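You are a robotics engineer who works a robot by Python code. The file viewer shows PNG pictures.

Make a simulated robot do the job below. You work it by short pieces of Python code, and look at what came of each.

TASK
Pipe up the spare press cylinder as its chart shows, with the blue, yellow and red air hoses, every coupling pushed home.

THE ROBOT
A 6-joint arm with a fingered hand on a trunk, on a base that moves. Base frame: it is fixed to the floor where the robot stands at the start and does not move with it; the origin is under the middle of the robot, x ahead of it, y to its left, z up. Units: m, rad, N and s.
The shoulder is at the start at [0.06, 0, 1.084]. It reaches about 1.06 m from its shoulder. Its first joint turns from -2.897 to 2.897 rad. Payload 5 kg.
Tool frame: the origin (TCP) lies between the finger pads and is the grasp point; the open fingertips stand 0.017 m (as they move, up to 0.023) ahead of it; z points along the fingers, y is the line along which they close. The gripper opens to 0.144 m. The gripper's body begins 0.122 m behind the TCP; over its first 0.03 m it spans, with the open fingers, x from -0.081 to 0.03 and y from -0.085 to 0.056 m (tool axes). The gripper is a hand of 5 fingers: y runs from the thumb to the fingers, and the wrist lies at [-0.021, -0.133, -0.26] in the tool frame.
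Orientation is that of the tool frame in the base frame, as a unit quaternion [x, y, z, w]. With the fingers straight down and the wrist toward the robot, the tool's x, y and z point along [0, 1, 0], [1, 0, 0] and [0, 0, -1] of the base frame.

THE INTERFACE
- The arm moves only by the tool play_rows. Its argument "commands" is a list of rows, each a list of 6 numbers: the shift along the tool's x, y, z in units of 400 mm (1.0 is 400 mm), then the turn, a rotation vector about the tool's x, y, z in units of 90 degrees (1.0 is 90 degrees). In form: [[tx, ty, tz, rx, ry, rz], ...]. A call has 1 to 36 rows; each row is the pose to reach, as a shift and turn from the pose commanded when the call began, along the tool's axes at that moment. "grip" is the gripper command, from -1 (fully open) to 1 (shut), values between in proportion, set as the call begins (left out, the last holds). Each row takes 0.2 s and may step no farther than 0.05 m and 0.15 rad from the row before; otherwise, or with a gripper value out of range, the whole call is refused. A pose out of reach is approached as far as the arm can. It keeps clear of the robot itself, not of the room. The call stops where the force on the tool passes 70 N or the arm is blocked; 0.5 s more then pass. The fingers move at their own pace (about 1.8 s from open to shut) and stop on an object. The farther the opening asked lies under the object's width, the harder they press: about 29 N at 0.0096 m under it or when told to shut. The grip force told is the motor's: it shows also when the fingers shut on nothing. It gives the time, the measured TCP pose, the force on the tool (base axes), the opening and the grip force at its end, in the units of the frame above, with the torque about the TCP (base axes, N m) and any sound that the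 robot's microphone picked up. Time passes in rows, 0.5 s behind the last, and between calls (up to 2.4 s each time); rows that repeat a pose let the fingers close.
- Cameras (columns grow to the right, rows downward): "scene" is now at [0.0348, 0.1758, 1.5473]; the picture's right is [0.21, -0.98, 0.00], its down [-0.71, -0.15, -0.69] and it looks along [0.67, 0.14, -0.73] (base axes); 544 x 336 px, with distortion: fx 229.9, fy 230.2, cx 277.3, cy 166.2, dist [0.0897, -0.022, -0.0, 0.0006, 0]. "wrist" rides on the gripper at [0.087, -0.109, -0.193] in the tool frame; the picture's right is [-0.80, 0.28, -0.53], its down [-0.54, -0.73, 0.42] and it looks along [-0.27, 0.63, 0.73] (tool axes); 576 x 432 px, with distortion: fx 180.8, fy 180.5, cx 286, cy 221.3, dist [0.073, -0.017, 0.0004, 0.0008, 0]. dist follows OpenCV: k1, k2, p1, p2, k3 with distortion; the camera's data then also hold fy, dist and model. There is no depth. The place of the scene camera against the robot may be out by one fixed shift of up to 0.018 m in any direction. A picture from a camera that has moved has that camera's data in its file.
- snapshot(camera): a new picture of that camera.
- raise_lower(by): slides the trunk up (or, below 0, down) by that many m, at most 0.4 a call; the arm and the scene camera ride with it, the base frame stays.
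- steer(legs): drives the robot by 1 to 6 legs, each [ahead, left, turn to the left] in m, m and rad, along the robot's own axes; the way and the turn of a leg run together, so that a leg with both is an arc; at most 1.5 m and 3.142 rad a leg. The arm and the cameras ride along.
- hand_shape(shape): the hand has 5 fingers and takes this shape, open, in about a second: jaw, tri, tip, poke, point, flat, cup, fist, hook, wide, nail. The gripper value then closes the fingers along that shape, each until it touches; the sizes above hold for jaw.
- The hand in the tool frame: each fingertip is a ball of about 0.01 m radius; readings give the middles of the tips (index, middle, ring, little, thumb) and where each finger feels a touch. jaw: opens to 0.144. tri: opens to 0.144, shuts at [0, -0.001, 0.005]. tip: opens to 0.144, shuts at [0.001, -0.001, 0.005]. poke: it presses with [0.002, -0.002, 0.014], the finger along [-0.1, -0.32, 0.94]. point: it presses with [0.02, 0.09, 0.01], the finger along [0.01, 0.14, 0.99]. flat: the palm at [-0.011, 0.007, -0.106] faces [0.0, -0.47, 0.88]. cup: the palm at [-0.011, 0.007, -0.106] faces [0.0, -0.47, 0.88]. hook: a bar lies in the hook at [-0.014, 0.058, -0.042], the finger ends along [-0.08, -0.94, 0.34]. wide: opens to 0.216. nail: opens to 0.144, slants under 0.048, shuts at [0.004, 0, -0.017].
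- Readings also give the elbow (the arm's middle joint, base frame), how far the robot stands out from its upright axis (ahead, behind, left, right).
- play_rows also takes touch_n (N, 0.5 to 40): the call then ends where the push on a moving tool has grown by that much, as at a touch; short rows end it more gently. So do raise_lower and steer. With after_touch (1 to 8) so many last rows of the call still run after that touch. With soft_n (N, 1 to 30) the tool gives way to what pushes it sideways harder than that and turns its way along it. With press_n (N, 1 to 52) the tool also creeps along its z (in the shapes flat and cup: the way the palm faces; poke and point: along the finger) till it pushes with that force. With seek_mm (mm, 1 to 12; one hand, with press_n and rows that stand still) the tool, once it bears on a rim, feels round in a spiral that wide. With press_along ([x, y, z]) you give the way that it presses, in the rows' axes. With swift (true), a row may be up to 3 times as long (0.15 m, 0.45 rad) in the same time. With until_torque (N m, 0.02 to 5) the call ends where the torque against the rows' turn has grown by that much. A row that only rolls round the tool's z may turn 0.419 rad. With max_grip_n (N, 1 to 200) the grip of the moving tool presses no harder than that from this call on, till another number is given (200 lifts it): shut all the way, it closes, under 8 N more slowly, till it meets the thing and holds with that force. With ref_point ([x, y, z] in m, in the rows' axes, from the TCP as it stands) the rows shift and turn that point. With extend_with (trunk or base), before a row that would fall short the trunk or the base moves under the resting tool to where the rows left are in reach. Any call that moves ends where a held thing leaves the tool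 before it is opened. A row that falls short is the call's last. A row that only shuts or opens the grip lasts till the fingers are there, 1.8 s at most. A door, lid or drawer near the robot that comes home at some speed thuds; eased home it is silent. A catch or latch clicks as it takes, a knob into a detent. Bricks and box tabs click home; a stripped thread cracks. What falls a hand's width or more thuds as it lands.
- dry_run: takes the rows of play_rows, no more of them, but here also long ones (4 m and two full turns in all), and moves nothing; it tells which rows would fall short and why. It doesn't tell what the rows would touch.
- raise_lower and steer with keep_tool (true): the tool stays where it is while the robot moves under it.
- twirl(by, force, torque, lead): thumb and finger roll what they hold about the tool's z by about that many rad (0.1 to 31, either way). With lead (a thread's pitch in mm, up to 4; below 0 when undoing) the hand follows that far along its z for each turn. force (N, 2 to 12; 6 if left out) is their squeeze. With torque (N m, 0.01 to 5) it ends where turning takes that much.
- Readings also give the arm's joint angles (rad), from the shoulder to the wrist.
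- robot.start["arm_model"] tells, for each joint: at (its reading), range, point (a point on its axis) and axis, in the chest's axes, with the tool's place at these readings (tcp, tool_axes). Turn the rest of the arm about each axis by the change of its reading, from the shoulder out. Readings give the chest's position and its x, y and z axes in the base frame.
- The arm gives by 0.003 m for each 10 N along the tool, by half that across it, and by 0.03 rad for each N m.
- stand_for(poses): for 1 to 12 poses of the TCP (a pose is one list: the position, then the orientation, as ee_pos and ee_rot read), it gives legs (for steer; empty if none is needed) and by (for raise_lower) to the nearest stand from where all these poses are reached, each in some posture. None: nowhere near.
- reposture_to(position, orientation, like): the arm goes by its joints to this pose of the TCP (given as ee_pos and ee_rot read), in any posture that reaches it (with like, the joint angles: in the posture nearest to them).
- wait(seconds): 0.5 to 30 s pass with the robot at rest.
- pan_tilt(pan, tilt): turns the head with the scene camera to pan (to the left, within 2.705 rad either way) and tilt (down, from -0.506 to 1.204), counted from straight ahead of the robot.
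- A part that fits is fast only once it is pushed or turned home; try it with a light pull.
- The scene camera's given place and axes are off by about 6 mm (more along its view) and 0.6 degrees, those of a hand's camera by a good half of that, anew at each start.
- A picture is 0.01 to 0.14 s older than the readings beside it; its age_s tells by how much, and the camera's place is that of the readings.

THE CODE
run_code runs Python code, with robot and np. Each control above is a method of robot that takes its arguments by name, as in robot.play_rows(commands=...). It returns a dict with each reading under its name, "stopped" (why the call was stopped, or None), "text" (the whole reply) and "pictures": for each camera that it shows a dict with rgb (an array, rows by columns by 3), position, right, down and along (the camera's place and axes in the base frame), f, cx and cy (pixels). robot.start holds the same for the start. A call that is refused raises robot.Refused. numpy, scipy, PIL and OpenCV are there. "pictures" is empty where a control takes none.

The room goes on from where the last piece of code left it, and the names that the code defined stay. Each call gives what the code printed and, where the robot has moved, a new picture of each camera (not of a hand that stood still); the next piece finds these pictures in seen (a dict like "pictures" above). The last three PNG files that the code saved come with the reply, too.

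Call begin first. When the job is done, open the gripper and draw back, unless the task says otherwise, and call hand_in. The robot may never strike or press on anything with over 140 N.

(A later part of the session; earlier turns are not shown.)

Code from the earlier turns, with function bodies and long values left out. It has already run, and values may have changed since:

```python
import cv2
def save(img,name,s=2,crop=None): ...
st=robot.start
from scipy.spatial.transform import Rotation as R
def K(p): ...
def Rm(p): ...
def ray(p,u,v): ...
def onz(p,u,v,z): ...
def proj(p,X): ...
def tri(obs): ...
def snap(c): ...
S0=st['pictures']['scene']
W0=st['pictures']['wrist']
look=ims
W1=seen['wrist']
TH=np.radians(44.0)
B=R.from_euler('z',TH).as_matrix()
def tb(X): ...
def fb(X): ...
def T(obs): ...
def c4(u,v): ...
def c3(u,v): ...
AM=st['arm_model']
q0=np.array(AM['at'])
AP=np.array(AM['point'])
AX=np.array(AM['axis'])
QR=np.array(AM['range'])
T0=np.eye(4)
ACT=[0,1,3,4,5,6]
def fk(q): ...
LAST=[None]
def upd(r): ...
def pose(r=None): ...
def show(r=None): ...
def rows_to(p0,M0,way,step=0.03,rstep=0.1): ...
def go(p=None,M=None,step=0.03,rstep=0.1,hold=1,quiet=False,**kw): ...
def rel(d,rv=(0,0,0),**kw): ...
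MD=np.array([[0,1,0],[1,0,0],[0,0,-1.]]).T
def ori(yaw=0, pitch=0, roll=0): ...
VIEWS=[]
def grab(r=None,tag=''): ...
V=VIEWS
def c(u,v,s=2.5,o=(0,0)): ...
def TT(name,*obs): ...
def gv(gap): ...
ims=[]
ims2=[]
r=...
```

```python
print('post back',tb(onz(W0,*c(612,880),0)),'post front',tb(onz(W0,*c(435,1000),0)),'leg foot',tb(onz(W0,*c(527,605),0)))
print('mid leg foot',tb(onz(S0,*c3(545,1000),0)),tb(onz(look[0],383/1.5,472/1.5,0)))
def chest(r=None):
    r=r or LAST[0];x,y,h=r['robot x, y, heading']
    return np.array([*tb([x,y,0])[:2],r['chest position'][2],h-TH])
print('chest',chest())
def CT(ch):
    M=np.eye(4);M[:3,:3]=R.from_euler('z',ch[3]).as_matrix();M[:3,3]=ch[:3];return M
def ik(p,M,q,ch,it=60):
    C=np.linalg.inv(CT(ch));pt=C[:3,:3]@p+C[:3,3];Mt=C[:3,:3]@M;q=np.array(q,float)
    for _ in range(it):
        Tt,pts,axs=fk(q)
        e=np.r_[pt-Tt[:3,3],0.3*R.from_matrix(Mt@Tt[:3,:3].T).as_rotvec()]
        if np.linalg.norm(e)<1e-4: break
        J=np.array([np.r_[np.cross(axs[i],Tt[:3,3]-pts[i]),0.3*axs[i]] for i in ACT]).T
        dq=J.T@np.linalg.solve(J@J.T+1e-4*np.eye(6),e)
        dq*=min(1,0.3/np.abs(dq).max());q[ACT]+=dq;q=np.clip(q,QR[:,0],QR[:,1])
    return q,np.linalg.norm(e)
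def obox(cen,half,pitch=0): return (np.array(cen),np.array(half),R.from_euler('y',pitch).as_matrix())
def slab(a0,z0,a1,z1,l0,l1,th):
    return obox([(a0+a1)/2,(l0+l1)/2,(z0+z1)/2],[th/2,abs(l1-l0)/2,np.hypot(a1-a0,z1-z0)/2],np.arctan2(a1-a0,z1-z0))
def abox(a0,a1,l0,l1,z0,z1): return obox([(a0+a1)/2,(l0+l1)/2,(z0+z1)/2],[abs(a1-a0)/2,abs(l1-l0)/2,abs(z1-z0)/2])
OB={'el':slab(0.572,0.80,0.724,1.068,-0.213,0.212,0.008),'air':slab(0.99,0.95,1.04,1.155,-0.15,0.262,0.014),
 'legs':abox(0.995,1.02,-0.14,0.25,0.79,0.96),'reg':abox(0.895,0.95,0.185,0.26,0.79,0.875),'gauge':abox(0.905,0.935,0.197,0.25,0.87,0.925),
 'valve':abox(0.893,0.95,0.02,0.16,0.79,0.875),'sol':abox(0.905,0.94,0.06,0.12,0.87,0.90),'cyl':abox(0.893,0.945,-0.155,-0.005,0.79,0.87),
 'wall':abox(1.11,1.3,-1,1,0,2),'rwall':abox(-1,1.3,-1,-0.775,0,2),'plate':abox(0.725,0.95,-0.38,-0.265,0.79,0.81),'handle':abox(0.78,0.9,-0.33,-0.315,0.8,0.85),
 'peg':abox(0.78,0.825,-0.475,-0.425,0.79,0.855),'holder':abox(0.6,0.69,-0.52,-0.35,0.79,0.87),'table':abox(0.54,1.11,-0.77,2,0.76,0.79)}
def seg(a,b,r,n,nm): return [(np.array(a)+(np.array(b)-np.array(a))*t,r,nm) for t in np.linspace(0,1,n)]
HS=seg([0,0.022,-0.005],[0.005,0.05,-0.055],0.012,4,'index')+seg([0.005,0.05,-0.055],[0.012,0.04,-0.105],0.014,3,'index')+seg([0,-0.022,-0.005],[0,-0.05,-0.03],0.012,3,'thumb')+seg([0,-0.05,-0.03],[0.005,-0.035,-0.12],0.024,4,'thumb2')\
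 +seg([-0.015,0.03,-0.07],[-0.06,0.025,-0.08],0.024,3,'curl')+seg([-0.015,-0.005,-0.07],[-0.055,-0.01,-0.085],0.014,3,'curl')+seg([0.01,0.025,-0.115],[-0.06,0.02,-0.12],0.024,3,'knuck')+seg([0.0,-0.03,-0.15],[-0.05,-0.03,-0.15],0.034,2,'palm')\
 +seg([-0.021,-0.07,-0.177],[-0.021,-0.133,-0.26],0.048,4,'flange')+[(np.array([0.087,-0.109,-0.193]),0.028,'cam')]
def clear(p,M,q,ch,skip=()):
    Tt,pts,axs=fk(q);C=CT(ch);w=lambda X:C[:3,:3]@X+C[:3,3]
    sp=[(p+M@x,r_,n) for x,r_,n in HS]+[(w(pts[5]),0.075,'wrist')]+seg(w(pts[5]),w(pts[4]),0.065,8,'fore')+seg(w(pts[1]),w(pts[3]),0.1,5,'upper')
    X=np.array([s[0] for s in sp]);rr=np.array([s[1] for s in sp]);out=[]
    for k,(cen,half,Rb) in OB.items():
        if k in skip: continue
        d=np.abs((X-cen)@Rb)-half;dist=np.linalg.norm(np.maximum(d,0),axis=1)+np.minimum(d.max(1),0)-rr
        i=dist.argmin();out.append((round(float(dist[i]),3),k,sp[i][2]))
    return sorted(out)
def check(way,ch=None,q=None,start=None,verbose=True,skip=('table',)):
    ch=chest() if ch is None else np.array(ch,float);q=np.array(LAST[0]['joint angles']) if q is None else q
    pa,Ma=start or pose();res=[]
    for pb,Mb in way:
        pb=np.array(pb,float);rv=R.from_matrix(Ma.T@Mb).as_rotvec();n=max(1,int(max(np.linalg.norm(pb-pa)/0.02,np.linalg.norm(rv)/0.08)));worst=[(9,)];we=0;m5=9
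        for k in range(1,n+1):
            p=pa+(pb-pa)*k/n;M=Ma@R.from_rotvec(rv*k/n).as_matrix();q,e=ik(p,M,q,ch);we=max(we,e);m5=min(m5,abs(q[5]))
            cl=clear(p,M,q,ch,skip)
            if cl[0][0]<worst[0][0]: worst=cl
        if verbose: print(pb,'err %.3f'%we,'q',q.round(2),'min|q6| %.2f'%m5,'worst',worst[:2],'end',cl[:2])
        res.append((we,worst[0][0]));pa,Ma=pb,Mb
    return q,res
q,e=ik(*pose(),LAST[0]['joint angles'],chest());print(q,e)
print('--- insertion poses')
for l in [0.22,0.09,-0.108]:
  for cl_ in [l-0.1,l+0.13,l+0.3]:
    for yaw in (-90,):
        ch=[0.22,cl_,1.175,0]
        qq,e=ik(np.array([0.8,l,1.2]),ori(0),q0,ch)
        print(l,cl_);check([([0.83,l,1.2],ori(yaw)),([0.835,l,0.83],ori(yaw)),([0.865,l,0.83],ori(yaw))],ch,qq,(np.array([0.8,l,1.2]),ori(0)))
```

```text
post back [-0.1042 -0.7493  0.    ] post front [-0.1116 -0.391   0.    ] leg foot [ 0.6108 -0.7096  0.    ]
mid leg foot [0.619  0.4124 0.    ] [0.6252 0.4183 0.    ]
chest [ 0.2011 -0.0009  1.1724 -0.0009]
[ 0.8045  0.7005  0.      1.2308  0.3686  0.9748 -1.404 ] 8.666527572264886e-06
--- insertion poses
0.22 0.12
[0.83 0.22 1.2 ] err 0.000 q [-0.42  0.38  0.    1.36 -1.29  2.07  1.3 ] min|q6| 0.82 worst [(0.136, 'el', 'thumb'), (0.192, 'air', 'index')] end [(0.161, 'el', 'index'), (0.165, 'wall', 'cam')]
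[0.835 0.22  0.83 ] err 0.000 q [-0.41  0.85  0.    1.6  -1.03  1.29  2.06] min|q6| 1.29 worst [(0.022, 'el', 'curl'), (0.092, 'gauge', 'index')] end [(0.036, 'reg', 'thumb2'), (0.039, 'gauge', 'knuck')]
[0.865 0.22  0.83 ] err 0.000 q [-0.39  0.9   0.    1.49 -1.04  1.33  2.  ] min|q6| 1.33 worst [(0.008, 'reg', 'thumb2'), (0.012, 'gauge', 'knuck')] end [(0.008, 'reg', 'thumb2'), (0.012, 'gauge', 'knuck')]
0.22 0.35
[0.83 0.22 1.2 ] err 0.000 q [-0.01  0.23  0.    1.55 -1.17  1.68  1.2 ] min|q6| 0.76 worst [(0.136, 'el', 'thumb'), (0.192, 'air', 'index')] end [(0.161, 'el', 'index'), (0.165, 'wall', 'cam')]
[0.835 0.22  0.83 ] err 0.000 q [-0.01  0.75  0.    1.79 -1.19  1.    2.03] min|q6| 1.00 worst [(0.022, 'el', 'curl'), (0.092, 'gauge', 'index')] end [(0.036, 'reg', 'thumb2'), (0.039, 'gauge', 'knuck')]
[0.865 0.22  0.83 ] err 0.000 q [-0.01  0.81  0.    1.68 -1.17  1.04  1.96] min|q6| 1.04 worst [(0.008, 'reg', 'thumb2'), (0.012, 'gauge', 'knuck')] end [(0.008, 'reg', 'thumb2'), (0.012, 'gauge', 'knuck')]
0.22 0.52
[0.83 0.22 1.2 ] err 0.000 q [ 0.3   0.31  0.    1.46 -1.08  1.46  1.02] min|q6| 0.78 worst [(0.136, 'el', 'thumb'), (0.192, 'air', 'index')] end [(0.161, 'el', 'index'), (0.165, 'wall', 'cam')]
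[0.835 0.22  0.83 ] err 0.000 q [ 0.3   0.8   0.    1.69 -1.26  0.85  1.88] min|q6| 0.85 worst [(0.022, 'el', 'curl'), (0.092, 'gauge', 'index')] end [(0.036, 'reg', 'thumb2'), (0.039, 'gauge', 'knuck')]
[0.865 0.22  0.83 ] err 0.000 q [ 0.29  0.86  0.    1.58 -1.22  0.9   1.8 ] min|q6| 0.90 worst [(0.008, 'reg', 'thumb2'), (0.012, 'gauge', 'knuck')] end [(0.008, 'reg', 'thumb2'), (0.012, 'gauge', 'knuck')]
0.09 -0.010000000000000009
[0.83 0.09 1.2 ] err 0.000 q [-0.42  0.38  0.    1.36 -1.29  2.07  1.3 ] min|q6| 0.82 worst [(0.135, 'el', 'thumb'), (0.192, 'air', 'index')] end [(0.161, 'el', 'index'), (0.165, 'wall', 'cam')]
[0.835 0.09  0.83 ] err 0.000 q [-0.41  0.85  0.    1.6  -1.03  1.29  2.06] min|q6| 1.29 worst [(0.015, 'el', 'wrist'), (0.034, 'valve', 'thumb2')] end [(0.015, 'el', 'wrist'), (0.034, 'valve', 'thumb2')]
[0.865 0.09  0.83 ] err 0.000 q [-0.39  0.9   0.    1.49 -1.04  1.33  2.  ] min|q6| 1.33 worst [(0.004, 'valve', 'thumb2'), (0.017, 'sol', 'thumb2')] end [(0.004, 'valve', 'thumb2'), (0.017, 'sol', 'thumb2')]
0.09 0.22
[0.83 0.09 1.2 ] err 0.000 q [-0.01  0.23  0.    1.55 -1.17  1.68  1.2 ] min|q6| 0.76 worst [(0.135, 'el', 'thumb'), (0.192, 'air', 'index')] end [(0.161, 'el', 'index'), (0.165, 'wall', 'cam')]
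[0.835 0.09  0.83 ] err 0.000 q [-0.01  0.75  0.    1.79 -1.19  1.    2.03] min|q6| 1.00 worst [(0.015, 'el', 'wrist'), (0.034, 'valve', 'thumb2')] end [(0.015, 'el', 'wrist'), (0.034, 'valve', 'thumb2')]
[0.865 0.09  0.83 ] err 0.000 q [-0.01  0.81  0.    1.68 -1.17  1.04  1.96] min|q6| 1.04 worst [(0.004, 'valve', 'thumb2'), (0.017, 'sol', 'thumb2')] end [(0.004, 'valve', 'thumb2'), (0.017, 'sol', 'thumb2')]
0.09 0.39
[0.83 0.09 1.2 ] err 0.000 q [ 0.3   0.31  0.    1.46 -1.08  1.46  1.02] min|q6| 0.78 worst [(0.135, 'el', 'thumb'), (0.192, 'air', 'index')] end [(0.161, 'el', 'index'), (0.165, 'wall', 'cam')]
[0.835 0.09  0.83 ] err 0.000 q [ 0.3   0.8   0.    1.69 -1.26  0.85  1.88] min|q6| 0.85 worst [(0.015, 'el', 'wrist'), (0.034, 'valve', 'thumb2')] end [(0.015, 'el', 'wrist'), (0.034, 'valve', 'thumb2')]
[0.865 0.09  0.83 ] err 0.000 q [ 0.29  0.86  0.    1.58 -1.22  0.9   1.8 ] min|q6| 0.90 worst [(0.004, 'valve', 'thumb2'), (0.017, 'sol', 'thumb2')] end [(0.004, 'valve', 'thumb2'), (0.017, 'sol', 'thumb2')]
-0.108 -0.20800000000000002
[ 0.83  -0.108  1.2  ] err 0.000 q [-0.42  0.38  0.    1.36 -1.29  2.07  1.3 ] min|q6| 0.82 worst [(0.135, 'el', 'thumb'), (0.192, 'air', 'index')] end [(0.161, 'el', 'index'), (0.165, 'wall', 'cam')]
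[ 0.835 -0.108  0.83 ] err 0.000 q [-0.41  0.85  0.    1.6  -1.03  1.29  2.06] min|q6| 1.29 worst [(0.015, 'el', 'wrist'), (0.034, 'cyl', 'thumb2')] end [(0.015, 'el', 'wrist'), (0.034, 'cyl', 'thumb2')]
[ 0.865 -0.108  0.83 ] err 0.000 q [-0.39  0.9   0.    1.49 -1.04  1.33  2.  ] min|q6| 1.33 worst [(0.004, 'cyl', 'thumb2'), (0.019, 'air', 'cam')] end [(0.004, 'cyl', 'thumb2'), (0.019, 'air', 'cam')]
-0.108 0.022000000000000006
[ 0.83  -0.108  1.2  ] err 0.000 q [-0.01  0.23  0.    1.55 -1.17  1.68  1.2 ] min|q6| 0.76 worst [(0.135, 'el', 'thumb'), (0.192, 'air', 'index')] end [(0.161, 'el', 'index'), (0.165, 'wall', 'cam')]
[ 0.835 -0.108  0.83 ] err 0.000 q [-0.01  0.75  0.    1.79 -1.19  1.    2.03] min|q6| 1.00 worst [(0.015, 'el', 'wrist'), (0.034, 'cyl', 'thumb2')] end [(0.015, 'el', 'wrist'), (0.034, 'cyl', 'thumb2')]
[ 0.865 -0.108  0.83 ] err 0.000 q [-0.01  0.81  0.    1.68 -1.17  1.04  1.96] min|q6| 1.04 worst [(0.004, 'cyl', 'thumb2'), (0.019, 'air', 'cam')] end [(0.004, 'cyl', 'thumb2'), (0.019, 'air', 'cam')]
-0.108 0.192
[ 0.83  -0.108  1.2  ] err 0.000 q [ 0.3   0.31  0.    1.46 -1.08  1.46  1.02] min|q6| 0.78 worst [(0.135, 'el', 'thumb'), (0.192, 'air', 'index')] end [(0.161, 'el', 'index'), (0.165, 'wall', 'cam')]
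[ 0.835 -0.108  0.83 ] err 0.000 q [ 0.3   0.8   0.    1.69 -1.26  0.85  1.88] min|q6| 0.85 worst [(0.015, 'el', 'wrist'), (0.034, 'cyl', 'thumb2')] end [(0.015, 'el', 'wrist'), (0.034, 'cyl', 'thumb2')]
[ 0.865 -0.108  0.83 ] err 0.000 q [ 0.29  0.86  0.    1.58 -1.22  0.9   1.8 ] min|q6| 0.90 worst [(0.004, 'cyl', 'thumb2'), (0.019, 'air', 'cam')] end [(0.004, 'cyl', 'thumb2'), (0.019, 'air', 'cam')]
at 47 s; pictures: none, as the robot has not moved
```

```python
ch=[0.25,-0.05,1.175,0]
q,e=ik(np.array([0.85,-0.45,1.05]),ori(0),LAST[0]['joint angles'],ch)
way=[([0.88,-0.45,0.95],ori(0)),([0.85,-0.42,0.95],ori(-30)),([0.85,-0.42,1.0],ori(-30)),([0.85,-0.40,1.05],ori(0)),([0.85,-0.35,1.0],ori(30)),([0.85,-0.25,0.97],ori(60)),([0.85,-0.18,0.95],ori(80)),
([0.85,-0.08,0.95],ori(90)),([0.85,0.02,0.95],ori(90)),([0.85,0.12,0.95],ori(90)),([0.85,0.22,0.97],ori(90)),([0.85,0.22,1.15],ori(90)),([0.85,0.15,1.15],ori(45)),([0.85,0.05,1.15],ori(0)),([0.85,0.05,1.15],ori(-45)),([0.84,0.05,1.1],ori(-90)),([0.84,0.05,0.95],ori(-90))]
check(way,ch,q,(np.array([0.85,-0.45,1.05]),ori(0)));
```

```text
[ 0.88 -0.45  0.95] err 0.000 q [ 0.77  0.69  0.    1.52  0.65  0.7  -1.57] min|q6| 0.70 worst [(0.093, 'peg', 'thumb'), (0.146, 'el', 'cam')] end [(0.093, 'peg', 'thumb'), (0.146, 'el', 'cam')]
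[ 0.85 -0.42  0.95] err 0.000 q [ 0.66  0.5   0.    1.84  0.43  0.21 -0.63] min|q6| 0.21 worst [(0.089, 'peg', 'thumb'), (0.11, 'el', 'cam')] end [(0.089, 'peg', 'thumb'), (0.102, 'el', 'cam')]
[ 0.85 -0.42  1.  ] err 0.000 q [ 0.66  0.41  0.    1.82  0.23  0.32 -0.49] min|q6| 0.26 worst [(0.114, 'peg', 'thumb'), (0.119, 'el', 'cam')] end [(0.137, 'el', 'cam'), (0.139, 'peg', 'thumb')]
[ 0.85 -0.4   1.05] err 0.000 q [ 0.74  0.41  0.    1.69  0.52  0.77 -1.43] min|q6| 0.37 worst [(0.139, 'el', 'cam'), (0.147, 'peg', 'thumb')] end [(0.173, 'el', 'cam'), (0.19, 'peg', 'thumb')]
[ 0.85 -0.35  1.  ] err 0.000 q [ 0.72  0.55  0.    1.61  0.51  1.08 -2.02] min|q6| 0.82 worst [(0.141, 'el', 'cam'), (0.143, 'handle', 'index')] end [(0.141, 'el', 'cam'), (0.143, 'handle', 'index')]
[ 0.85 -0.25  0.97] err 0.000 q [ 0.59  0.62  0.    1.59  0.37  1.31 -2.39] min|q6| 1.12 worst [(0.098, 'el', 'thumb2'), (0.117, 'air', 'curl')] end [(0.098, 'el', 'thumb2'), (0.117, 'air', 'curl')]
[ 0.85 -0.18  0.95] err 0.000 q [ 0.46  0.67  0.    1.55  0.25  1.44 -2.6 ] min|q6| 1.34 worst [(0.064, 'air', 'curl'), (0.069, 'el', 'cam')] end [(0.064, 'air', 'curl'), (0.069, 'el', 'cam')]
[ 0.85 -0.08  0.95] err 0.000 q [ 0.28  0.63  0.    1.62  0.27  1.41 -2.61] min|q6| 1.41 worst [(0.054, 'el', 'cam'), (0.064, 'air', 'curl')] end [(0.056, 'el', 'cam'), (0.066, 'air', 'curl')]
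[0.85 0.02 0.95] err 0.000 q [ 0.11  0.59  0.    1.69  0.39  1.27 -2.47] min|q6| 1.27 worst [(0.056, 'el', 'cam'), (0.066, 'air', 'curl')] end [(0.056, 'el', 'cam'), (0.066, 'air', 'curl')]
[0.85 0.12 0.95] err 0.000 q [-0.07  0.58  0.    1.7   0.49  1.16 -2.33] min|q6| 1.16 worst [(0.056, 'el', 'cam'), (0.066, 'air', 'curl')] end [(0.056, 'el', 'cam'), (0.066, 'air', 'curl')]
[0.85 0.22 0.97] err 0.000 q [-0.24  0.59  0.    1.64  0.52  1.09 -2.14] min|q6| 1.09 worst [(0.057, 'gauge', 'index'), (0.063, 'el', 'cam')] end [(0.062, 'gauge', 'index'), (0.07, 'air', 'curl')]
[0.85 0.22 1.15] err 0.000 q [-0.24  0.4   0.    1.45  0.27  1.43 -1.96] min|q6| 1.12 worst [(0.076, 'air', 'curl'), (0.079, 'gauge', 'index')] end [(0.119, 'air', 'curl'), (0.139, 'el', 'thumb')]
[0.85 0.15 1.15] err 0.000 q [-0.19  0.1   0.    1.85  0.32  0.83 -1.13] min|q6| 0.83 worst [(0.115, 'air', 'curl'), (0.131, 'el', 'thumb2')] end [(0.119, 'air', 'curl'), (0.119, 'el', 'thumb2')]
[0.85 0.05 1.15] err 0.000 q [-0.19 -0.05  0.    2.01 -0.38  0.64  0.18] min|q6| 0.62 worst [(0.111, 'el', 'thumb2'), (0.129, 'air', 'index')] end [(0.111, 'el', 'thumb2'), (0.128, 'air', 'index')]
[0.85 0.05 1.15] err 0.000 q [-0.39  0.09  0.    1.86 -1.04  1.22  1.16] min|q6| 0.68 worst [(0.111, 'el', 'thumb2'), (0.127, 'air', 'index')] end [(0.119, 'el', 'thumb2'), (0.138, 'air', 'index')]
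[0.84 0.05 1.1 ] err 0.000 q [-0.43  0.38  0.    1.6  -1.14  1.79  1.6 ] min|q6| 1.29 worst [(0.101, 'el', 'curl'), (0.145, 'air', 'cam')] end [(0.101, 'el', 'curl'), (0.145, 'air', 'cam')]
[0.84 0.05 0.95] err 0.000 q [-0.43  0.58  0.    1.71 -1.04  1.46  1.91] min|q6| 1.46 worst [(0.029, 'el', 'curl'), (0.082, 'air', 'cam')] end [(0.029, 'el', 'knuck'), (0.072, 'air', 'cam')]
at 47 s; pictures: none, as the robot has not moved
```

```python
def base_to(a,l,h=0,**kw):
    ch=chest();d=np.array([a,l])-ch[:2];cs,sn=np.cos(ch[3]),np.sin(ch[3])
    r=upd(robot.steer(legs=[[float(cs*d[0]+sn*d[1]),float(-sn*d[0]+cs*d[1]),float(h-ch[3])]],**kw));print('base',chest());show();return r
base_to(0.25,-0.05,keep_tool=True)
for p,M in way[:15]:
    r=go(p,M,hold=2,quiet=True)
    if r['stopped']: break
    print(grab(),pose()[0],r['joint angles'],np.round(r['wrist_force'],1))
save(V[5],'a.png',2.5);save(V[10],'b.png',2.5);save(V[13],'c.png',2.5)
```

```text
base [ 0.2491 -0.044   1.1728  0.0031]
t 48.8 p [ 0.85   -0.4502  1.0493] x [0.001 1.    0.002] y [ 1.    -0.001  0.004] F [-0.4  0.1 -0.4] Tq [-0.03  0.01 -0.03] gap 0.0131 0.0 q [ 0.8   0.5   0.    1.55  0.48  0.86 -1.48]  
5 [ 0.8793 -0.45    0.9508] [0.768, 0.688, 0.0, 1.517, 0.646, 0.705, -1.567] [-0.2 -0.1  0.1]
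6 [ 0.8481 -0.4205  0.9503] [0.66, 0.494, 0.0, 1.841, 0.429, 0.208, -0.641] [-0.3  0.  -0.1]
7 [ 0.8495 -0.4179  0.9982] [0.653, 0.415, 0.0, 1.815, 0.183, 0.325, -0.442] [-0.2 -0.7  0.3]
8 [ 0.8508 -0.4004  1.0519] [0.737, 0.417, 0.0, 1.669, 0.503, 0.784, -1.419] [ 0.2  0.2 -0.1]
9 [ 0.851  -0.3525  1.001 ] [0.726, 0.56, 0.0, 1.59, 0.503, 1.096, -2.023] [ 0.3 -0.5 -1.1]
10 [ 0.851  -0.2501  0.97  ] [0.581, 0.621, 0.0, 1.574, 0.363, 1.319, -2.389] [0.4 0.6 0.3]
11 [ 0.8494 -0.1784  0.9484] [0.456, 0.667, 0.0, 1.553, 0.253, 1.435, -2.601] [ 0.5 -1.   0.3]
12 [ 0.8496 -0.0799  0.951 ] [0.283, 0.628, 0.0, 1.614, 0.267, 1.408, -2.601] [ 0.   0.  -0.2]
13 [0.8499 0.0189 0.9487] [0.119, 0.592, 0.0, 1.684, 0.384, 1.286, -2.482] [ 0.  -1.3 -0.4]
14 [0.8502 0.1193 0.9501] [-0.063, 0.579, 0.0, 1.696, 0.48, 1.155, -2.314] [0.3 0.2 0.3]
15 [0.8496 0.2219 0.9708] [-0.236, 0.583, 0.0, 1.628, 0.513, 1.098, -2.129] [ 0.9 -0.3  1. ]
16 [0.8509 0.2173 1.1488] [-0.23, 0.401, 0.0, 1.447, 0.265, 1.435, -1.972] [ 0.4 -0.1  0.6]
17 [0.8501 0.1505 1.1501] [-0.185, 0.101, 0.0, 1.841, 0.344, 0.834, -1.159] [0.9 0.  0.1]
18 [0.8511 0.0496 1.1511] [-0.183, -0.049, 0.0, 2.002, -0.374, 0.651, 0.154] [ 0.7 -0.3 -0.4]
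19 [0.8471 0.0502 1.1494] [-0.394, 0.093, 0.0, 1.85, -1.047, 1.234, 1.157] [-0.1  0.3 -0.7]
at 75 s; pictures: scene, wrist, a.png, b.png, c.png
```

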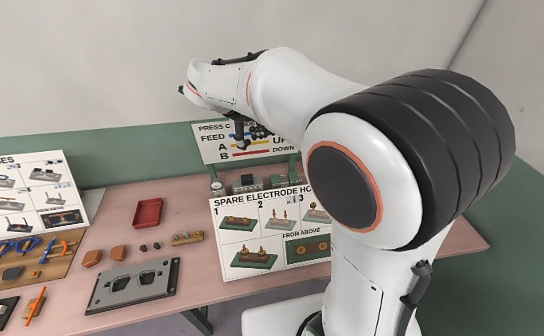

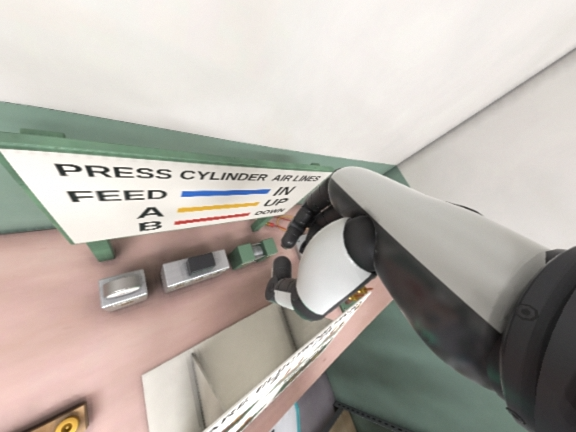

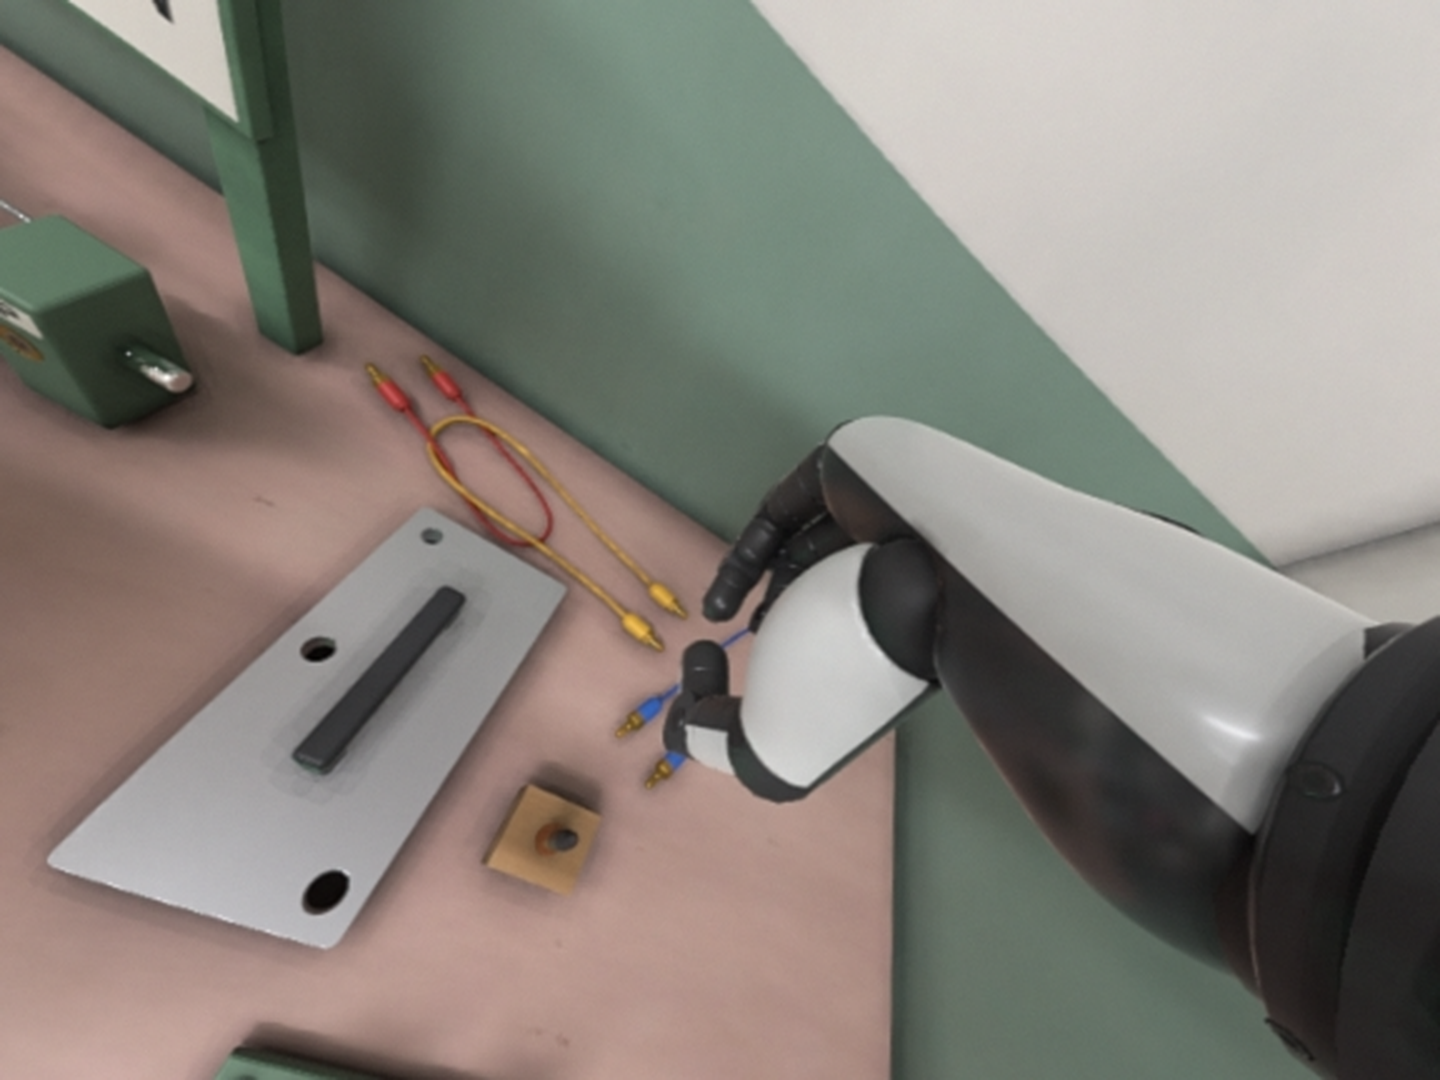

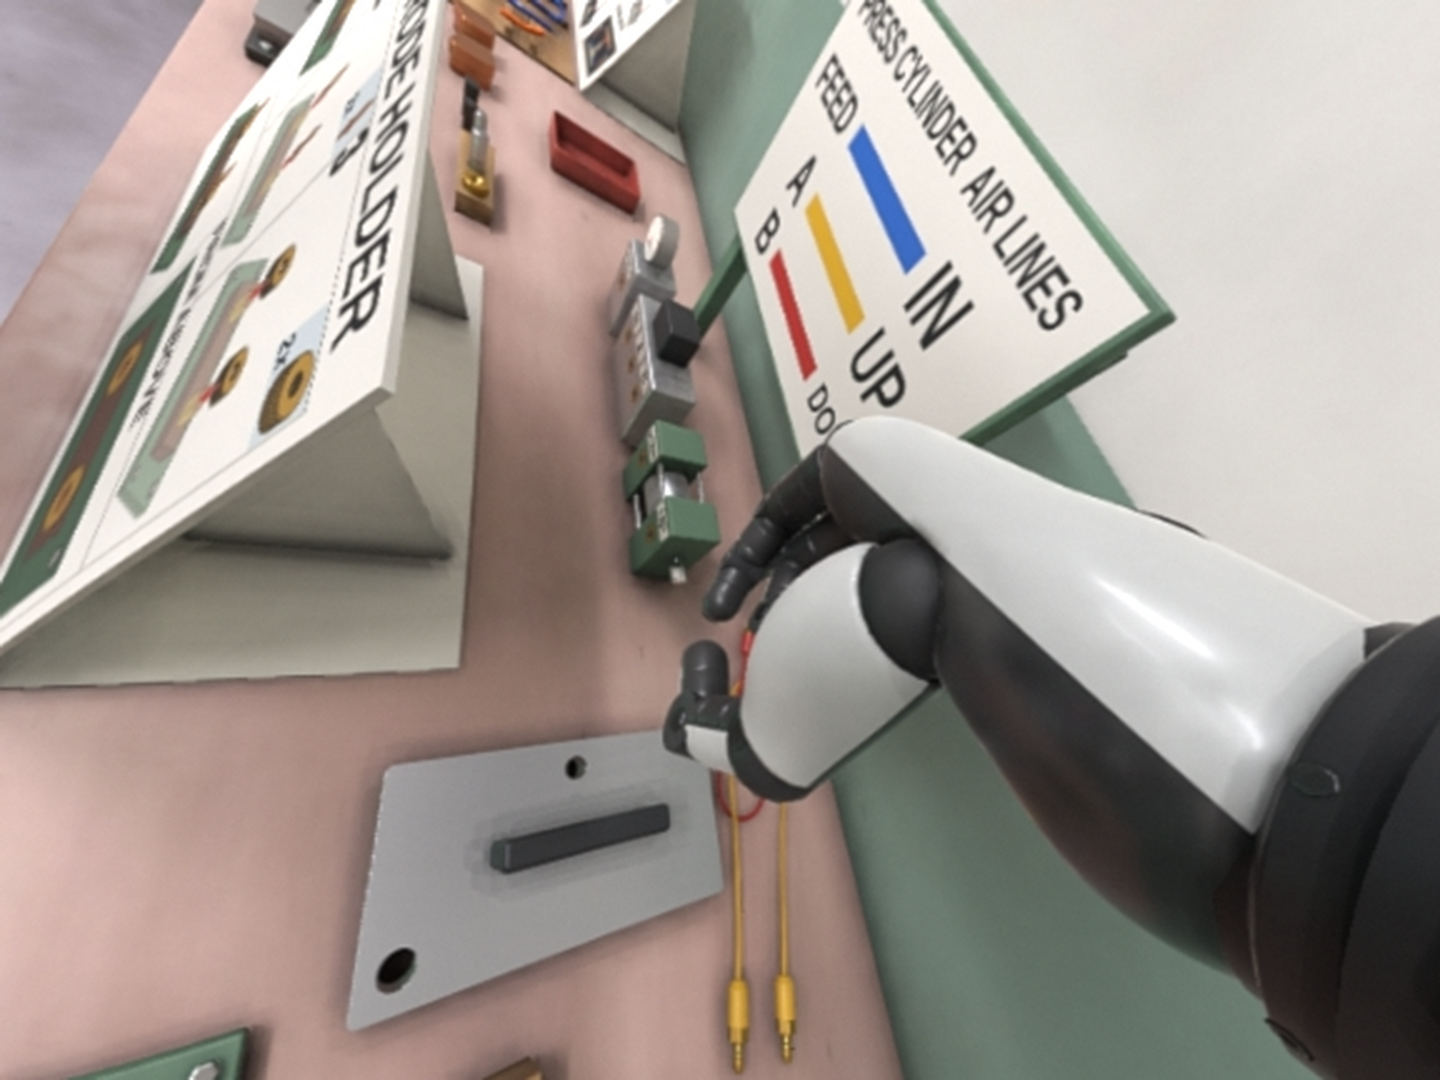

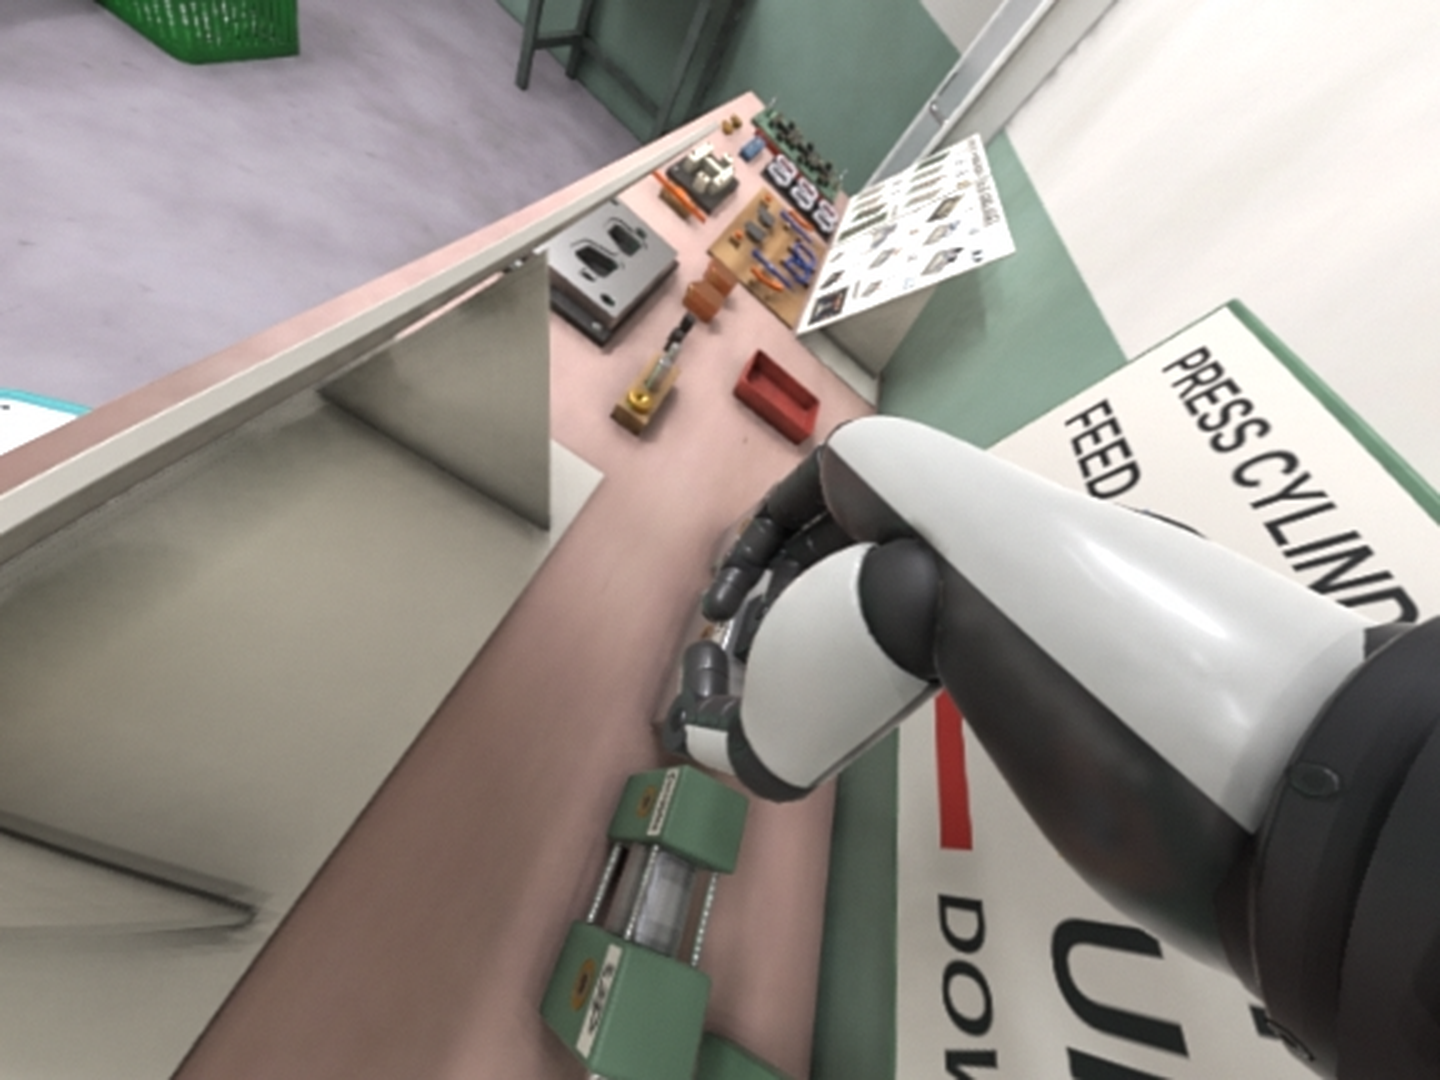

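```python
from scipy.optimize import least_squares
from scipy.sparse import lil_matrix
def camb(w): return tb(w['position']),B.T@Rm(w)
for w in V[::5]:
    o,C=camb(w);print(w['M'].T@(o-w['p']),R.from_matrix(w['M'].T@C).as_rotvec())
mask=np.full((432,576),255,np.uint8)
cv2.fillPoly(mask,[(np.array([(590,870),(690,720),(660,690),(700,500),(840,400),(900,400),(1440,600),(1440,1080),(1270,1080),(1000,860),(920,720),(800,815),(640,880)])/2.5).astype(np.int32)],0)
sift=cv2.SIFT_create(contrastThreshold=0.02)
def feats(w):
    g=cv2.cvtColor(w['rgb'],cv2.COLOR_RGB2GRAY);g=cv2.resize(g,None,fx=2,fy=2,interpolation=cv2.INTER_CUBIC)
    kp,d=sift.detectAndCompute(g,cv2.resize(mask,None,fx=2,fy=2))
    keep=[i for i,k in enumerate(kp) if k.size<16]
    uv=np.array([kp[i].pt for i in keep]);uv=(uv-0.25+0.5)/2-0.5
    n=cv2.undistortPointsIter(uv[:,None,:],K(w),np.array(w['dist']),None,None,(3,50,1e-8))[:,0]
    d=d[keep];d=np.sqrt(d/d.sum(1,keepdims=True))
    return uv,np.c_[n,np.ones(len(n))],d
F=[feats(w) for w in V];print([len(f[0]) for f in F])
MT=[]
for i in range(len(V)):
  for j in range(i+1,len(V)):
    oi,Ci=camb(V[i]);oj,Cj=camb(V[j])
    di=F[i][1]@Ci.T;dj=F[j][1]@Cj.T;di/=np.linalg.norm(di,axis=1)[:,None];dj/=np.linalg.norm(dj,axis=1)[:,None]
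    S=F[i][2]@F[j][2].T;a=S.argmax(1);b_=S.argmax(0);S2=np.sort(S,1)[:,-2]
    bl=oj-oi
    for k in range(len(a)):
        m=a[k]
        if b_[m]!=k or np.sqrt(2-2*S[k,m])>0.8*np.sqrt(2-2*S2[k]): continue
        A=np.c_[di[k],-dj[m]];t=np.linalg.lstsq(A,bl,rcond=None)[0]
        if t.min()<0.08 or t.max()>1.3: continue
        if np.linalg.norm(A@t-bl)/t.mean()<0.025: MT.append((i,k,j,m))
print(len(MT))
import collections
print(collections.Counter([m[0] for m in MT]+[m[2] for m in MT]))
```

```text
[ 0.0892 -0.1101 -0.1907] [-0.6119  0.8035  2.4825]
[ 0.088  -0.1093 -0.192 ] [-0.6114  0.8016  2.4812]
[ 0.0887 -0.1083 -0.1902] [-0.6122  0.7981  2.4811]
[ 0.0882 -0.1107 -0.193 ] [-0.6103  0.8012  2.4847]
[1568, 1404, 1473, 843, 463, 283, 293, 312, 488, 700, 1218, 1477, 1194, 1224, 1135, 1565, 1647, 1516, 945, 792]
6257
Counter({0: 1179, 1: 1144, 2: 1122, 13: 817, 14: 816, 12: 813, 11: 805, 15: 767, 16: 565, 10: 561, 17: 542, 18: 530, 3: 505, 8: 486, 4: 453, 9: 443, 7: 295, 5: 239, 6: 237, 19: 195})
at 75 s; pictures: none, as the robot has not moved
```

```python
par={}
def find(x):
    while par.setdefault(x,x)!=x:
        par[x]=par[par[x]];x=par[x]
    return x
for i,k,j,m in MT: par[find((i,k))]=find((j,m))
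tr=collections.defaultdict(list)
for x in list(par): tr[find(x)].append(x)
TR=[t for t in tr.values() if len({a for a,_ in t})==len(t) and len(t)>=3]
print(len(TR))
ov=np.array([a for t in TR for a,_ in t]);ot=np.array([n for n,t in enumerate(TR) for _ in t]);on=np.array([F[a][1][k] for t in TR for a,k in t])
NV=len(V)
OC=np.array([camb(w)[0] for w in V]);CC=np.array([R.from_matrix(camb(w)[1]).as_matrix() for w in V])
hc=np.mean([w['M'].T@(camb(w)[0]-w['p']) for w in V],0);hR=R.from_matrix([w['M'].T@camb(w)[1] for w in V]).mean().as_matrix()
print(hc,np.std([w['M'].T@(camb(w)[0]-w['p']) for w in V],0))
OT=np.array([w['p']+w['M']@hc for w in V]);CTl=np.array([w['M']@hR for w in V])
def resid(O,C,keep=None):
    d=np.einsum('nij,nj->ni',C[ov],on);d/=np.linalg.norm(d,axis=1)[:,None]
    Mx=np.eye(3)-d[:,:,None]*d[:,None,:]
    wgt=np.ones(len(ov)) if keep is None else keep*1.0
    A=np.zeros((len(TR),3,3))+1e-9*np.eye(3);b=np.zeros((len(TR),3))
    np.add.at(A,ot,Mx*wgt[:,None,None]);np.add.at(b,ot,np.einsum('nij,nj->ni',Mx,O[ov])*wgt[:,None])
    X=np.linalg.solve(A,b[...,None])[...,0]
    cc=np.einsum('nji,nj->ni',C[ov],X[ot]-O[ov]);e=(cc[:,:2]/cc[:,2:]-on[:,:2])*180/np.linalg.norm(on,axis=1)[:,None]
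    return e*wgt[:,None],X
def he(x,O,C): return O+C@x[:3],C@R.from_rotvec(x[3:6]).as_matrix()
for nm,O,C in [('cam',OC,CC),('tool',OT,CTl)]:
    keep=np.ones(len(ov),bool)
    for it,thr in enumerate([3,1.5,1.0]):
        s=least_squares(lambda x:resid(*he(x,O,C),keep)[0].ravel(),np.zeros(6),loss='soft_l1',f_scale=0.3,x_scale=1e-3)
        e,X=resid(*he(s.x,O,C));en=np.linalg.norm(e,axis=1);bad=np.zeros(len(TR),bool);np.logical_or.at(bad,ot,en>thr);keep=~bad[ot]
    print(nm,s.x,np.median(en),keep.mean(),np.median(np.linalg.norm(resid(O,C)[0],axis=1)))
    if nm=='cam': HEc=s.x;keepc=keep
```

```text
1049
[ 0.0876 -0.1092 -0.1916] [0.0008 0.0007 0.0009]
cam [ 0.0457 -0.0287 -0.0547 -0.0055  0.0007  0.007 ] 0.35686240550951953 0.7695214105793451 0.5824467394207753
tool [ 0.0133 -0.0053 -0.0122 -0.0052  0.001   0.0014] 0.3861398114179607 0.7821158690176322 0.4865722056058701
at 75 s; pictures: none, as the robot has not moved
```

```python
OB['gus1']=abox(0.62,0.745,-0.135,-0.125,0.79,0.86);OB['gus2']=abox(0.62,0.745,0.125,0.135,0.79,0.86)
OB['gus3']=slab(0.745,0.79,0.68,0.99,-0.14,0.14,0.004)
PORT={'FEED':[0.897,0.222,0.843],'IN':[0.895,0.132,0.843],'A':[0.895,0.09,0.843],'B':[0.894,0.048,0.843],'DOWN':[0.893,-0.029,0.842],'UP':[0.892,-0.108,0.841]}
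def camof(p,M):
    return dict(position=fb(p+M@hc),right=fb(M@hR[:,0]),down=fb(M@hR[:,1]),along=fb(M@hR[:,2]),f=V[0]['f'],fy=V[0]['fy'],cx=V[0]['cx'],cy=V[0]['cy'],dist=V[0]['dist'])
def vis(p,M,X):
    cc=hR.T@(M.T@(np.array(X)-p)-hc)
    if cc[2]<0.05 or np.hypot(cc[0],cc[1])/cc[2]>1.7: return None
    u,v=proj(camof(p,M),fb(X))
    if 15<u<560 and 15<v<417 and mask[int(v),int(u)]: return u,v
rng=np.random.default_rng(0);ch=chest();qn=np.array(LAST[0]['joint angles'])
cands=[]
for n in range(40000):
    cam=np.array([rng.uniform(0.6,0.86),rng.uniform(-0.45,0.4),rng.uniform(0.88,1.08)])
    ang=(rng.uniform(-100,100),rng.uniform(-45,45),rng.uniform(-45,45));M=ori(*ang);p=cam-M@hc
    if p[2]<0.86: continue
    X=np.array([p+M@x for x,_,_ in HS]+[p+M@np.array([-0.021,-0.133,-0.26])]);rr=np.array([s[1] for s in HS]+[0.075]);ok=True
    for k,(cen,half,Rb) in OB.items():
        d=np.abs((X-cen)@Rb)-half
        if (np.linalg.norm(np.maximum(d,0),axis=1)-rr).min()<0.03: ok=False;break
    if not ok: continue
    sc={}
    for k,P in PORT.items():
        if vis(p,M,P) is not None:
            d=cam-P;dist=np.linalg.norm(d);sc[k]=-d[0]/dist/dist**2
    if sc: cands.append((p,ang,cam,sc))
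print(len(cands))
for k in PORT:
    best=sorted([c_ for c_ in cands if k in c_[3]],key=lambda c_:-c_[3][k])[:4]
    for p,ang,cam,sc in best:
        q,e=ik(p,ori(*ang),qn,ch)
        print(k,round(sc[k],1),p.round(3),np.round(ang),cam.round(3),list(sc),round(e,3),q.round(1),clear(p,ori(*ang),q,ch)[0])
```

```text
865
FEED 14.5 [0.829 0.106 0.882] [-53. -22. -39.] [0.846 0.338 0.927] ['FEED', 'IN', 'A', 'B', 'DOWN', 'UP'] 0.0 [-0.8  1.1  0.   1.5 -1.8  2.   1.7] (0.037, 'el', 'palm')
FEED 14.0 [0.968 0.355 0.871] [ 91. -32.   9.] [0.794 0.262 1.003] ['FEED'] 0.0 [-0.5  0.9  0.   1.5 -2.  -0.3  1. ] (0.033, 'reg', 'thumb2')
FEED 12.7 [0.889 0.106 0.958] [-24. -41. -44.] [0.84  0.337 0.946] ['FEED', 'IN', 'A', 'B', 'DOWN', 'UP'] 0.0 [-0.7  1.   0.   1.6 -2.1  2.   1.4] (0.042, 'el', 'fore')
FEED 12.2 [0.94  0.36  0.907] [ 92. -33.   0.] [0.766 0.244 1.019] ['FEED'] 0.484 [-0.4  0.7  0.   1.9 -2.9  0.5  2.9] (-0.027, 'el', 'wrist')
IN 7.8 [0.873 0.014 0.923] [  2. -36.  14.] [0.786 0.195 1.048] ['FEED', 'IN', 'A', 'B', 'DOWN'] 0.0 [-0.4  0.6  0.   1.9 -1.3  0.9  0.7] (0.032, 'sol', 'index')
IN 7.6 [ 0.819 -0.012  0.937] [-22. -37.   5.] [0.796 0.198 1.046] ['IN', 'A', 'B', 'DOWN', 'UP'] 0.0 [-0.4  0.5  0.   1.9 -1.4  1.2  1. ] (0.032, 'el', 'flange')
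IN 6.6 [0.824 0.005 0.943] [-17. -39.  11.] [0.795 0.212 1.055] ['FEED', 'IN', 'A', 'B', 'DOWN'] 0.0 [-0.4  0.5  0.   1.9 -1.3  1.2  0.8] (0.04, 'el', 'cam')
IN 6.5 [0.861 0.212 0.949] [ 67.  26. -39.] [0.78  0.01  1.042] ['IN'] 0.0 [ 0.   0.9  0.   1.6 -1.1 -1.7  1.5] (0.03, 'air', 'curl')
A 7.6 [ 0.793 -0.111  0.924] [-17. -37.  23.] [0.789 0.084 1.058] ['A', 'B', 'DOWN', 'UP'] 0.0 [-0.2  0.5  0.   1.9 -1.1  1.   0.5] (0.035, 'el', 'cam')
A 6.6 [0.873 0.014 0.923] [  2. -36.  14.] [0.786 0.195 1.048] ['FEED', 'IN', 'A', 'B', 'DOWN'] 0.0 [-0.4  0.6  0.   1.9 -1.3  0.9  0.7] (0.032, 'sol', 'index')
A 6.3 [ 0.819 -0.012  0.937] [-22. -37.   5.] [0.796 0.198 1.046] ['IN', 'A', 'B', 'DOWN', 'UP'] 0.0 [-0.4  0.5  0.   1.9 -1.4  1.2  1. ] (0.032, 'el', 'flange')
A 6.1 [ 0.79  -0.073  0.957] [-17. -45.  29.] [0.791 0.133 1.075] ['A', 'B', 'DOWN', 'UP'] 0.0 [-0.3  0.5  0.   1.8 -1.1  1.2  0.3] (0.037, 'el', 'cam')
B 7.4 [ 0.793 -0.111  0.924] [-17. -37.  23.] [0.789 0.084 1.058] ['A', 'B', 'DOWN', 'UP'] 0.0 [-0.2  0.5  0.   1.9 -1.1  1.   0.5] (0.035, 'el', 'cam')
B 5.8 [ 0.777 -0.079  0.897] [-17. -28.  37.] [0.816 0.084 1.065] ['A', 'B', 'DOWN'] 0.0 [-0.1  0.6  0.   1.8 -0.8  1.1  0.1] (0.035, 'gus3', 'thumb2')
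B 5.7 [0.872 0.076 1.086] [ 39. -39. -44.] [0.642 0.133 1.077] ['FEED', 'IN', 'A', 'B'] 0.189 [-0.3  0.2  0.   2.6 -2.9  1.5  2.2] (0.033, 'el', 'flange')
B 5.6 [ 0.786 -0.11   0.939] [-38. -45.  17.] [0.841 0.096 1.042] ['B', 'DOWN', 'UP'] 0.0 [-0.2  0.6  0.   1.8 -1.2  1.3  0.6] (0.05, 'gus3', 'thumb2')
DOWN 13.1 [ 0.854 -0.24   0.879] [ -3. -41.  27.] [ 0.806 -0.046  1.008] ['DOWN', 'UP'] 0.0 [ 0.1  0.7  0.   1.8 -1.3  0.7  0.3] (0.034, 'cyl', 'index')
DOWN 9.7 [ 0.796 -0.217  0.873] [-16. -31.  29.] [ 0.806 -0.039  1.03 ] ['DOWN', 'UP'] 0.0 [ 0.1  0.6  0.   1.9 -1.   0.8  0.3] (0.04, 'cyl', 'index')
DOWN 9.0 [ 0.885 -0.254  0.927] [ -1. -37.   5.] [ 0.79  -0.068  1.039] ['DOWN', 'UP'] 0.0 [ 0.2  0.5  0.   2.  -1.9  0.5  1.1] (0.031, 'el', 'wrist')
DOWN 8.2 [ 0.824 -0.204  0.92 ] [ -6. -43.  34.] [ 0.798 -0.005  1.046] ['DOWN', 'UP'] 0.0 [ 0.   0.6  0.   1.8 -1.1  0.9  0.1] (0.041, 'cyl', 'index')
UP 15.7 [ 0.992 -0.239  0.866] [ 54. -38. -19.] [ 0.761 -0.239  0.923] ['DOWN', 'UP'] 0.574 [ 0.4  0.6  0.   2.5 -2.9  1.4  2. ] (0.032, 'air', 'index')
UP 15.5 [ 1.013 -0.218  0.889] [ 31.  -7. -44.] [ 0.782 -0.229  0.941] ['DOWN', 'UP'] 0.693 [ 0.4  0.7  0.   2.6 -2.9  2.   2.4] (0.046, 'air', 'index')
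UP 11.3 [ 1.014 -0.264  0.894] [ 35. -19. -34.] [ 0.787 -0.246  0.96 ] ['UP'] 0.628 [ 0.5  0.6  0.   2.5 -2.9  1.6  2.4] (0.053, 'handle', 'thumb2')
UP 11.2 [ 0.854 -0.24   0.879] [ -3. -41.  27.] [ 0.806 -0.046  1.008] ['DOWN', 'UP'] 0.0 [ 0.1  0.7  0.   1.8 -1.3  0.7  0.3] (0.034, 'cyl', 'index')
at 75 s; pictures: none, as the robot has not moved
```

```python
way=[([0.84,0.11,1.15],ori(-30,-25,-30)),([0.84,0.11,1.03],ori(-45,-25,-35)),([0.84,0.11,0.94],ori(-45,-25,-35)),([0.84,0.11,1.05],ori(-45,-25,-35)),
([0.85,0.03,1.08],ori(0,-36,10)),([0.86,0.02,0.96],ori(-5,-36,12)),([0.82,-0.1,0.95],ori(-15,-37,22)),([0.835,-0.22,0.92],ori(-10,-38,29)),([0.835,-0.25,1.1],ori(-10,-20,29)),
([0.85,-0.35,1.1],ori(20,0,30)),([0.85,-0.3,1.1],ori(40,25,10)),([0.85,-0.3,1.1],ori(60,10,-20))]
check(way);
```

```text
[0.84 0.11 1.15] err 0.000 q [-0.75  0.33  0.    1.85 -1.79  1.74  1.24] min|q6| 1.28 worst [(0.084, 'el', 'thumb2'), (0.159, 'air', 'index')] end [(0.084, 'el', 'thumb2'), (0.159, 'air', 'index')]
[0.84 0.11 1.03] err 0.000 q [-0.75  0.7   0.    1.66 -1.81  1.97  1.4 ] min|q6| 1.78 worst [(0.041, 'el', 'flange'), (0.108, 'gus3', 'thumb2')] end [(0.041, 'el', 'flange'), (0.108, 'gus3', 'thumb2')]
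[0.84 0.11 0.94] err 0.000 q [-0.75  0.88  0.    1.62 -1.77  1.89  1.56] min|q6| 1.89 worst [(0.011, 'el', 'palm'), (0.083, 'sol', 'index')] end [(0.013, 'el', 'palm'), (0.065, 'sol', 'index')]
[0.84 0.11 1.05] err 0.000 q [-0.75  0.67  0.    1.66 -1.82  1.99  1.36] min|q6| 1.91 worst [(0.011, 'el', 'palm'), (0.082, 'sol', 'index')] end [(0.056, 'el', 'flange'), (0.115, 'gus3', 'thumb2')]
[0.85 0.03 1.08] err 0.000 q [-0.43  0.25  0.    1.87 -1.19  1.1   0.4 ] min|q6| 1.10 worst [(0.049, 'el', 'thumb2'), (0.114, 'air', 'index')] end [(0.066, 'el', 'thumb2'), (0.099, 'air', 'index')]
[0.86 0.02 0.96] err 0.000 q [-0.4   0.5   0.    1.85 -1.25  0.99  0.66] min|q6| 0.99 worst [(0.039, 'el', 'cam'), (0.056, 'air', 'index')] end [(0.039, 'el', 'cam'), (0.056, 'air', 'index')]
[ 0.82 -0.1   0.95] err 0.000 q [-0.17  0.49  0.    1.88 -1.11  1.02  0.42] min|q6| 0.99 worst [(0.041, 'el', 'cam'), (0.06, 'air', 'index')] end [(0.054, 'el', 'cam'), (0.077, 'air', 'index')]
[ 0.835 -0.22   0.92 ] err 0.000 q [ 0.06  0.59  0.    1.79 -1.07  0.89  0.13] min|q6| 0.89 worst [(0.053, 'air', 'index'), (0.058, 'cyl', 'index')] end [(0.053, 'air', 'index'), (0.058, 'cyl', 'index')]
[ 0.835 -0.25   1.1  ] err 0.000 q [ 0.25  0.37  0.    1.56 -0.64  1.23 -0.48] min|q6| 0.91 worst [(0.056, 'el', 'thumb2'), (0.083, 'air', 'knuck')] end [(0.093, 'el', 'thumb2'), (0.113, 'air', 'knuck')]
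[ 0.85 -0.35  1.1 ] err 0.000 q [ 0.52  0.62  0.    1.15 -0.35  1.53 -1.34] min|q6| 1.24 worst [(0.102, 'el', 'thumb2'), (0.122, 'air', 'knuck')] end [(0.143, 'wall', 'knuck'), (0.171, 'el', 'thumb2')]
[ 0.85 -0.3   1.1 ] err 0.000 q [ 0.65  0.81  0.    0.97 -0.09  1.99 -1.86] min|q6| 1.58 worst [(0.142, 'el', 'thumb'), (0.142, 'wall', 'knuck')] end [(0.142, 'el', 'thumb'), (0.142, 'wall', 'knuck')]
[ 0.85 -0.3   1.1 ] err 0.000 q [ 0.77  0.81  0.    1.1   0.18  2.12 -2.61] min|q6| 1.97 worst [(0.143, 'el', 'thumb'), (0.145, 'wall', 'knuck')] end [(0.145, 'el', 'index'), (0.173, 'wall', 'curl')]
at 75 s; pictures: none, as the robot has not moved
```

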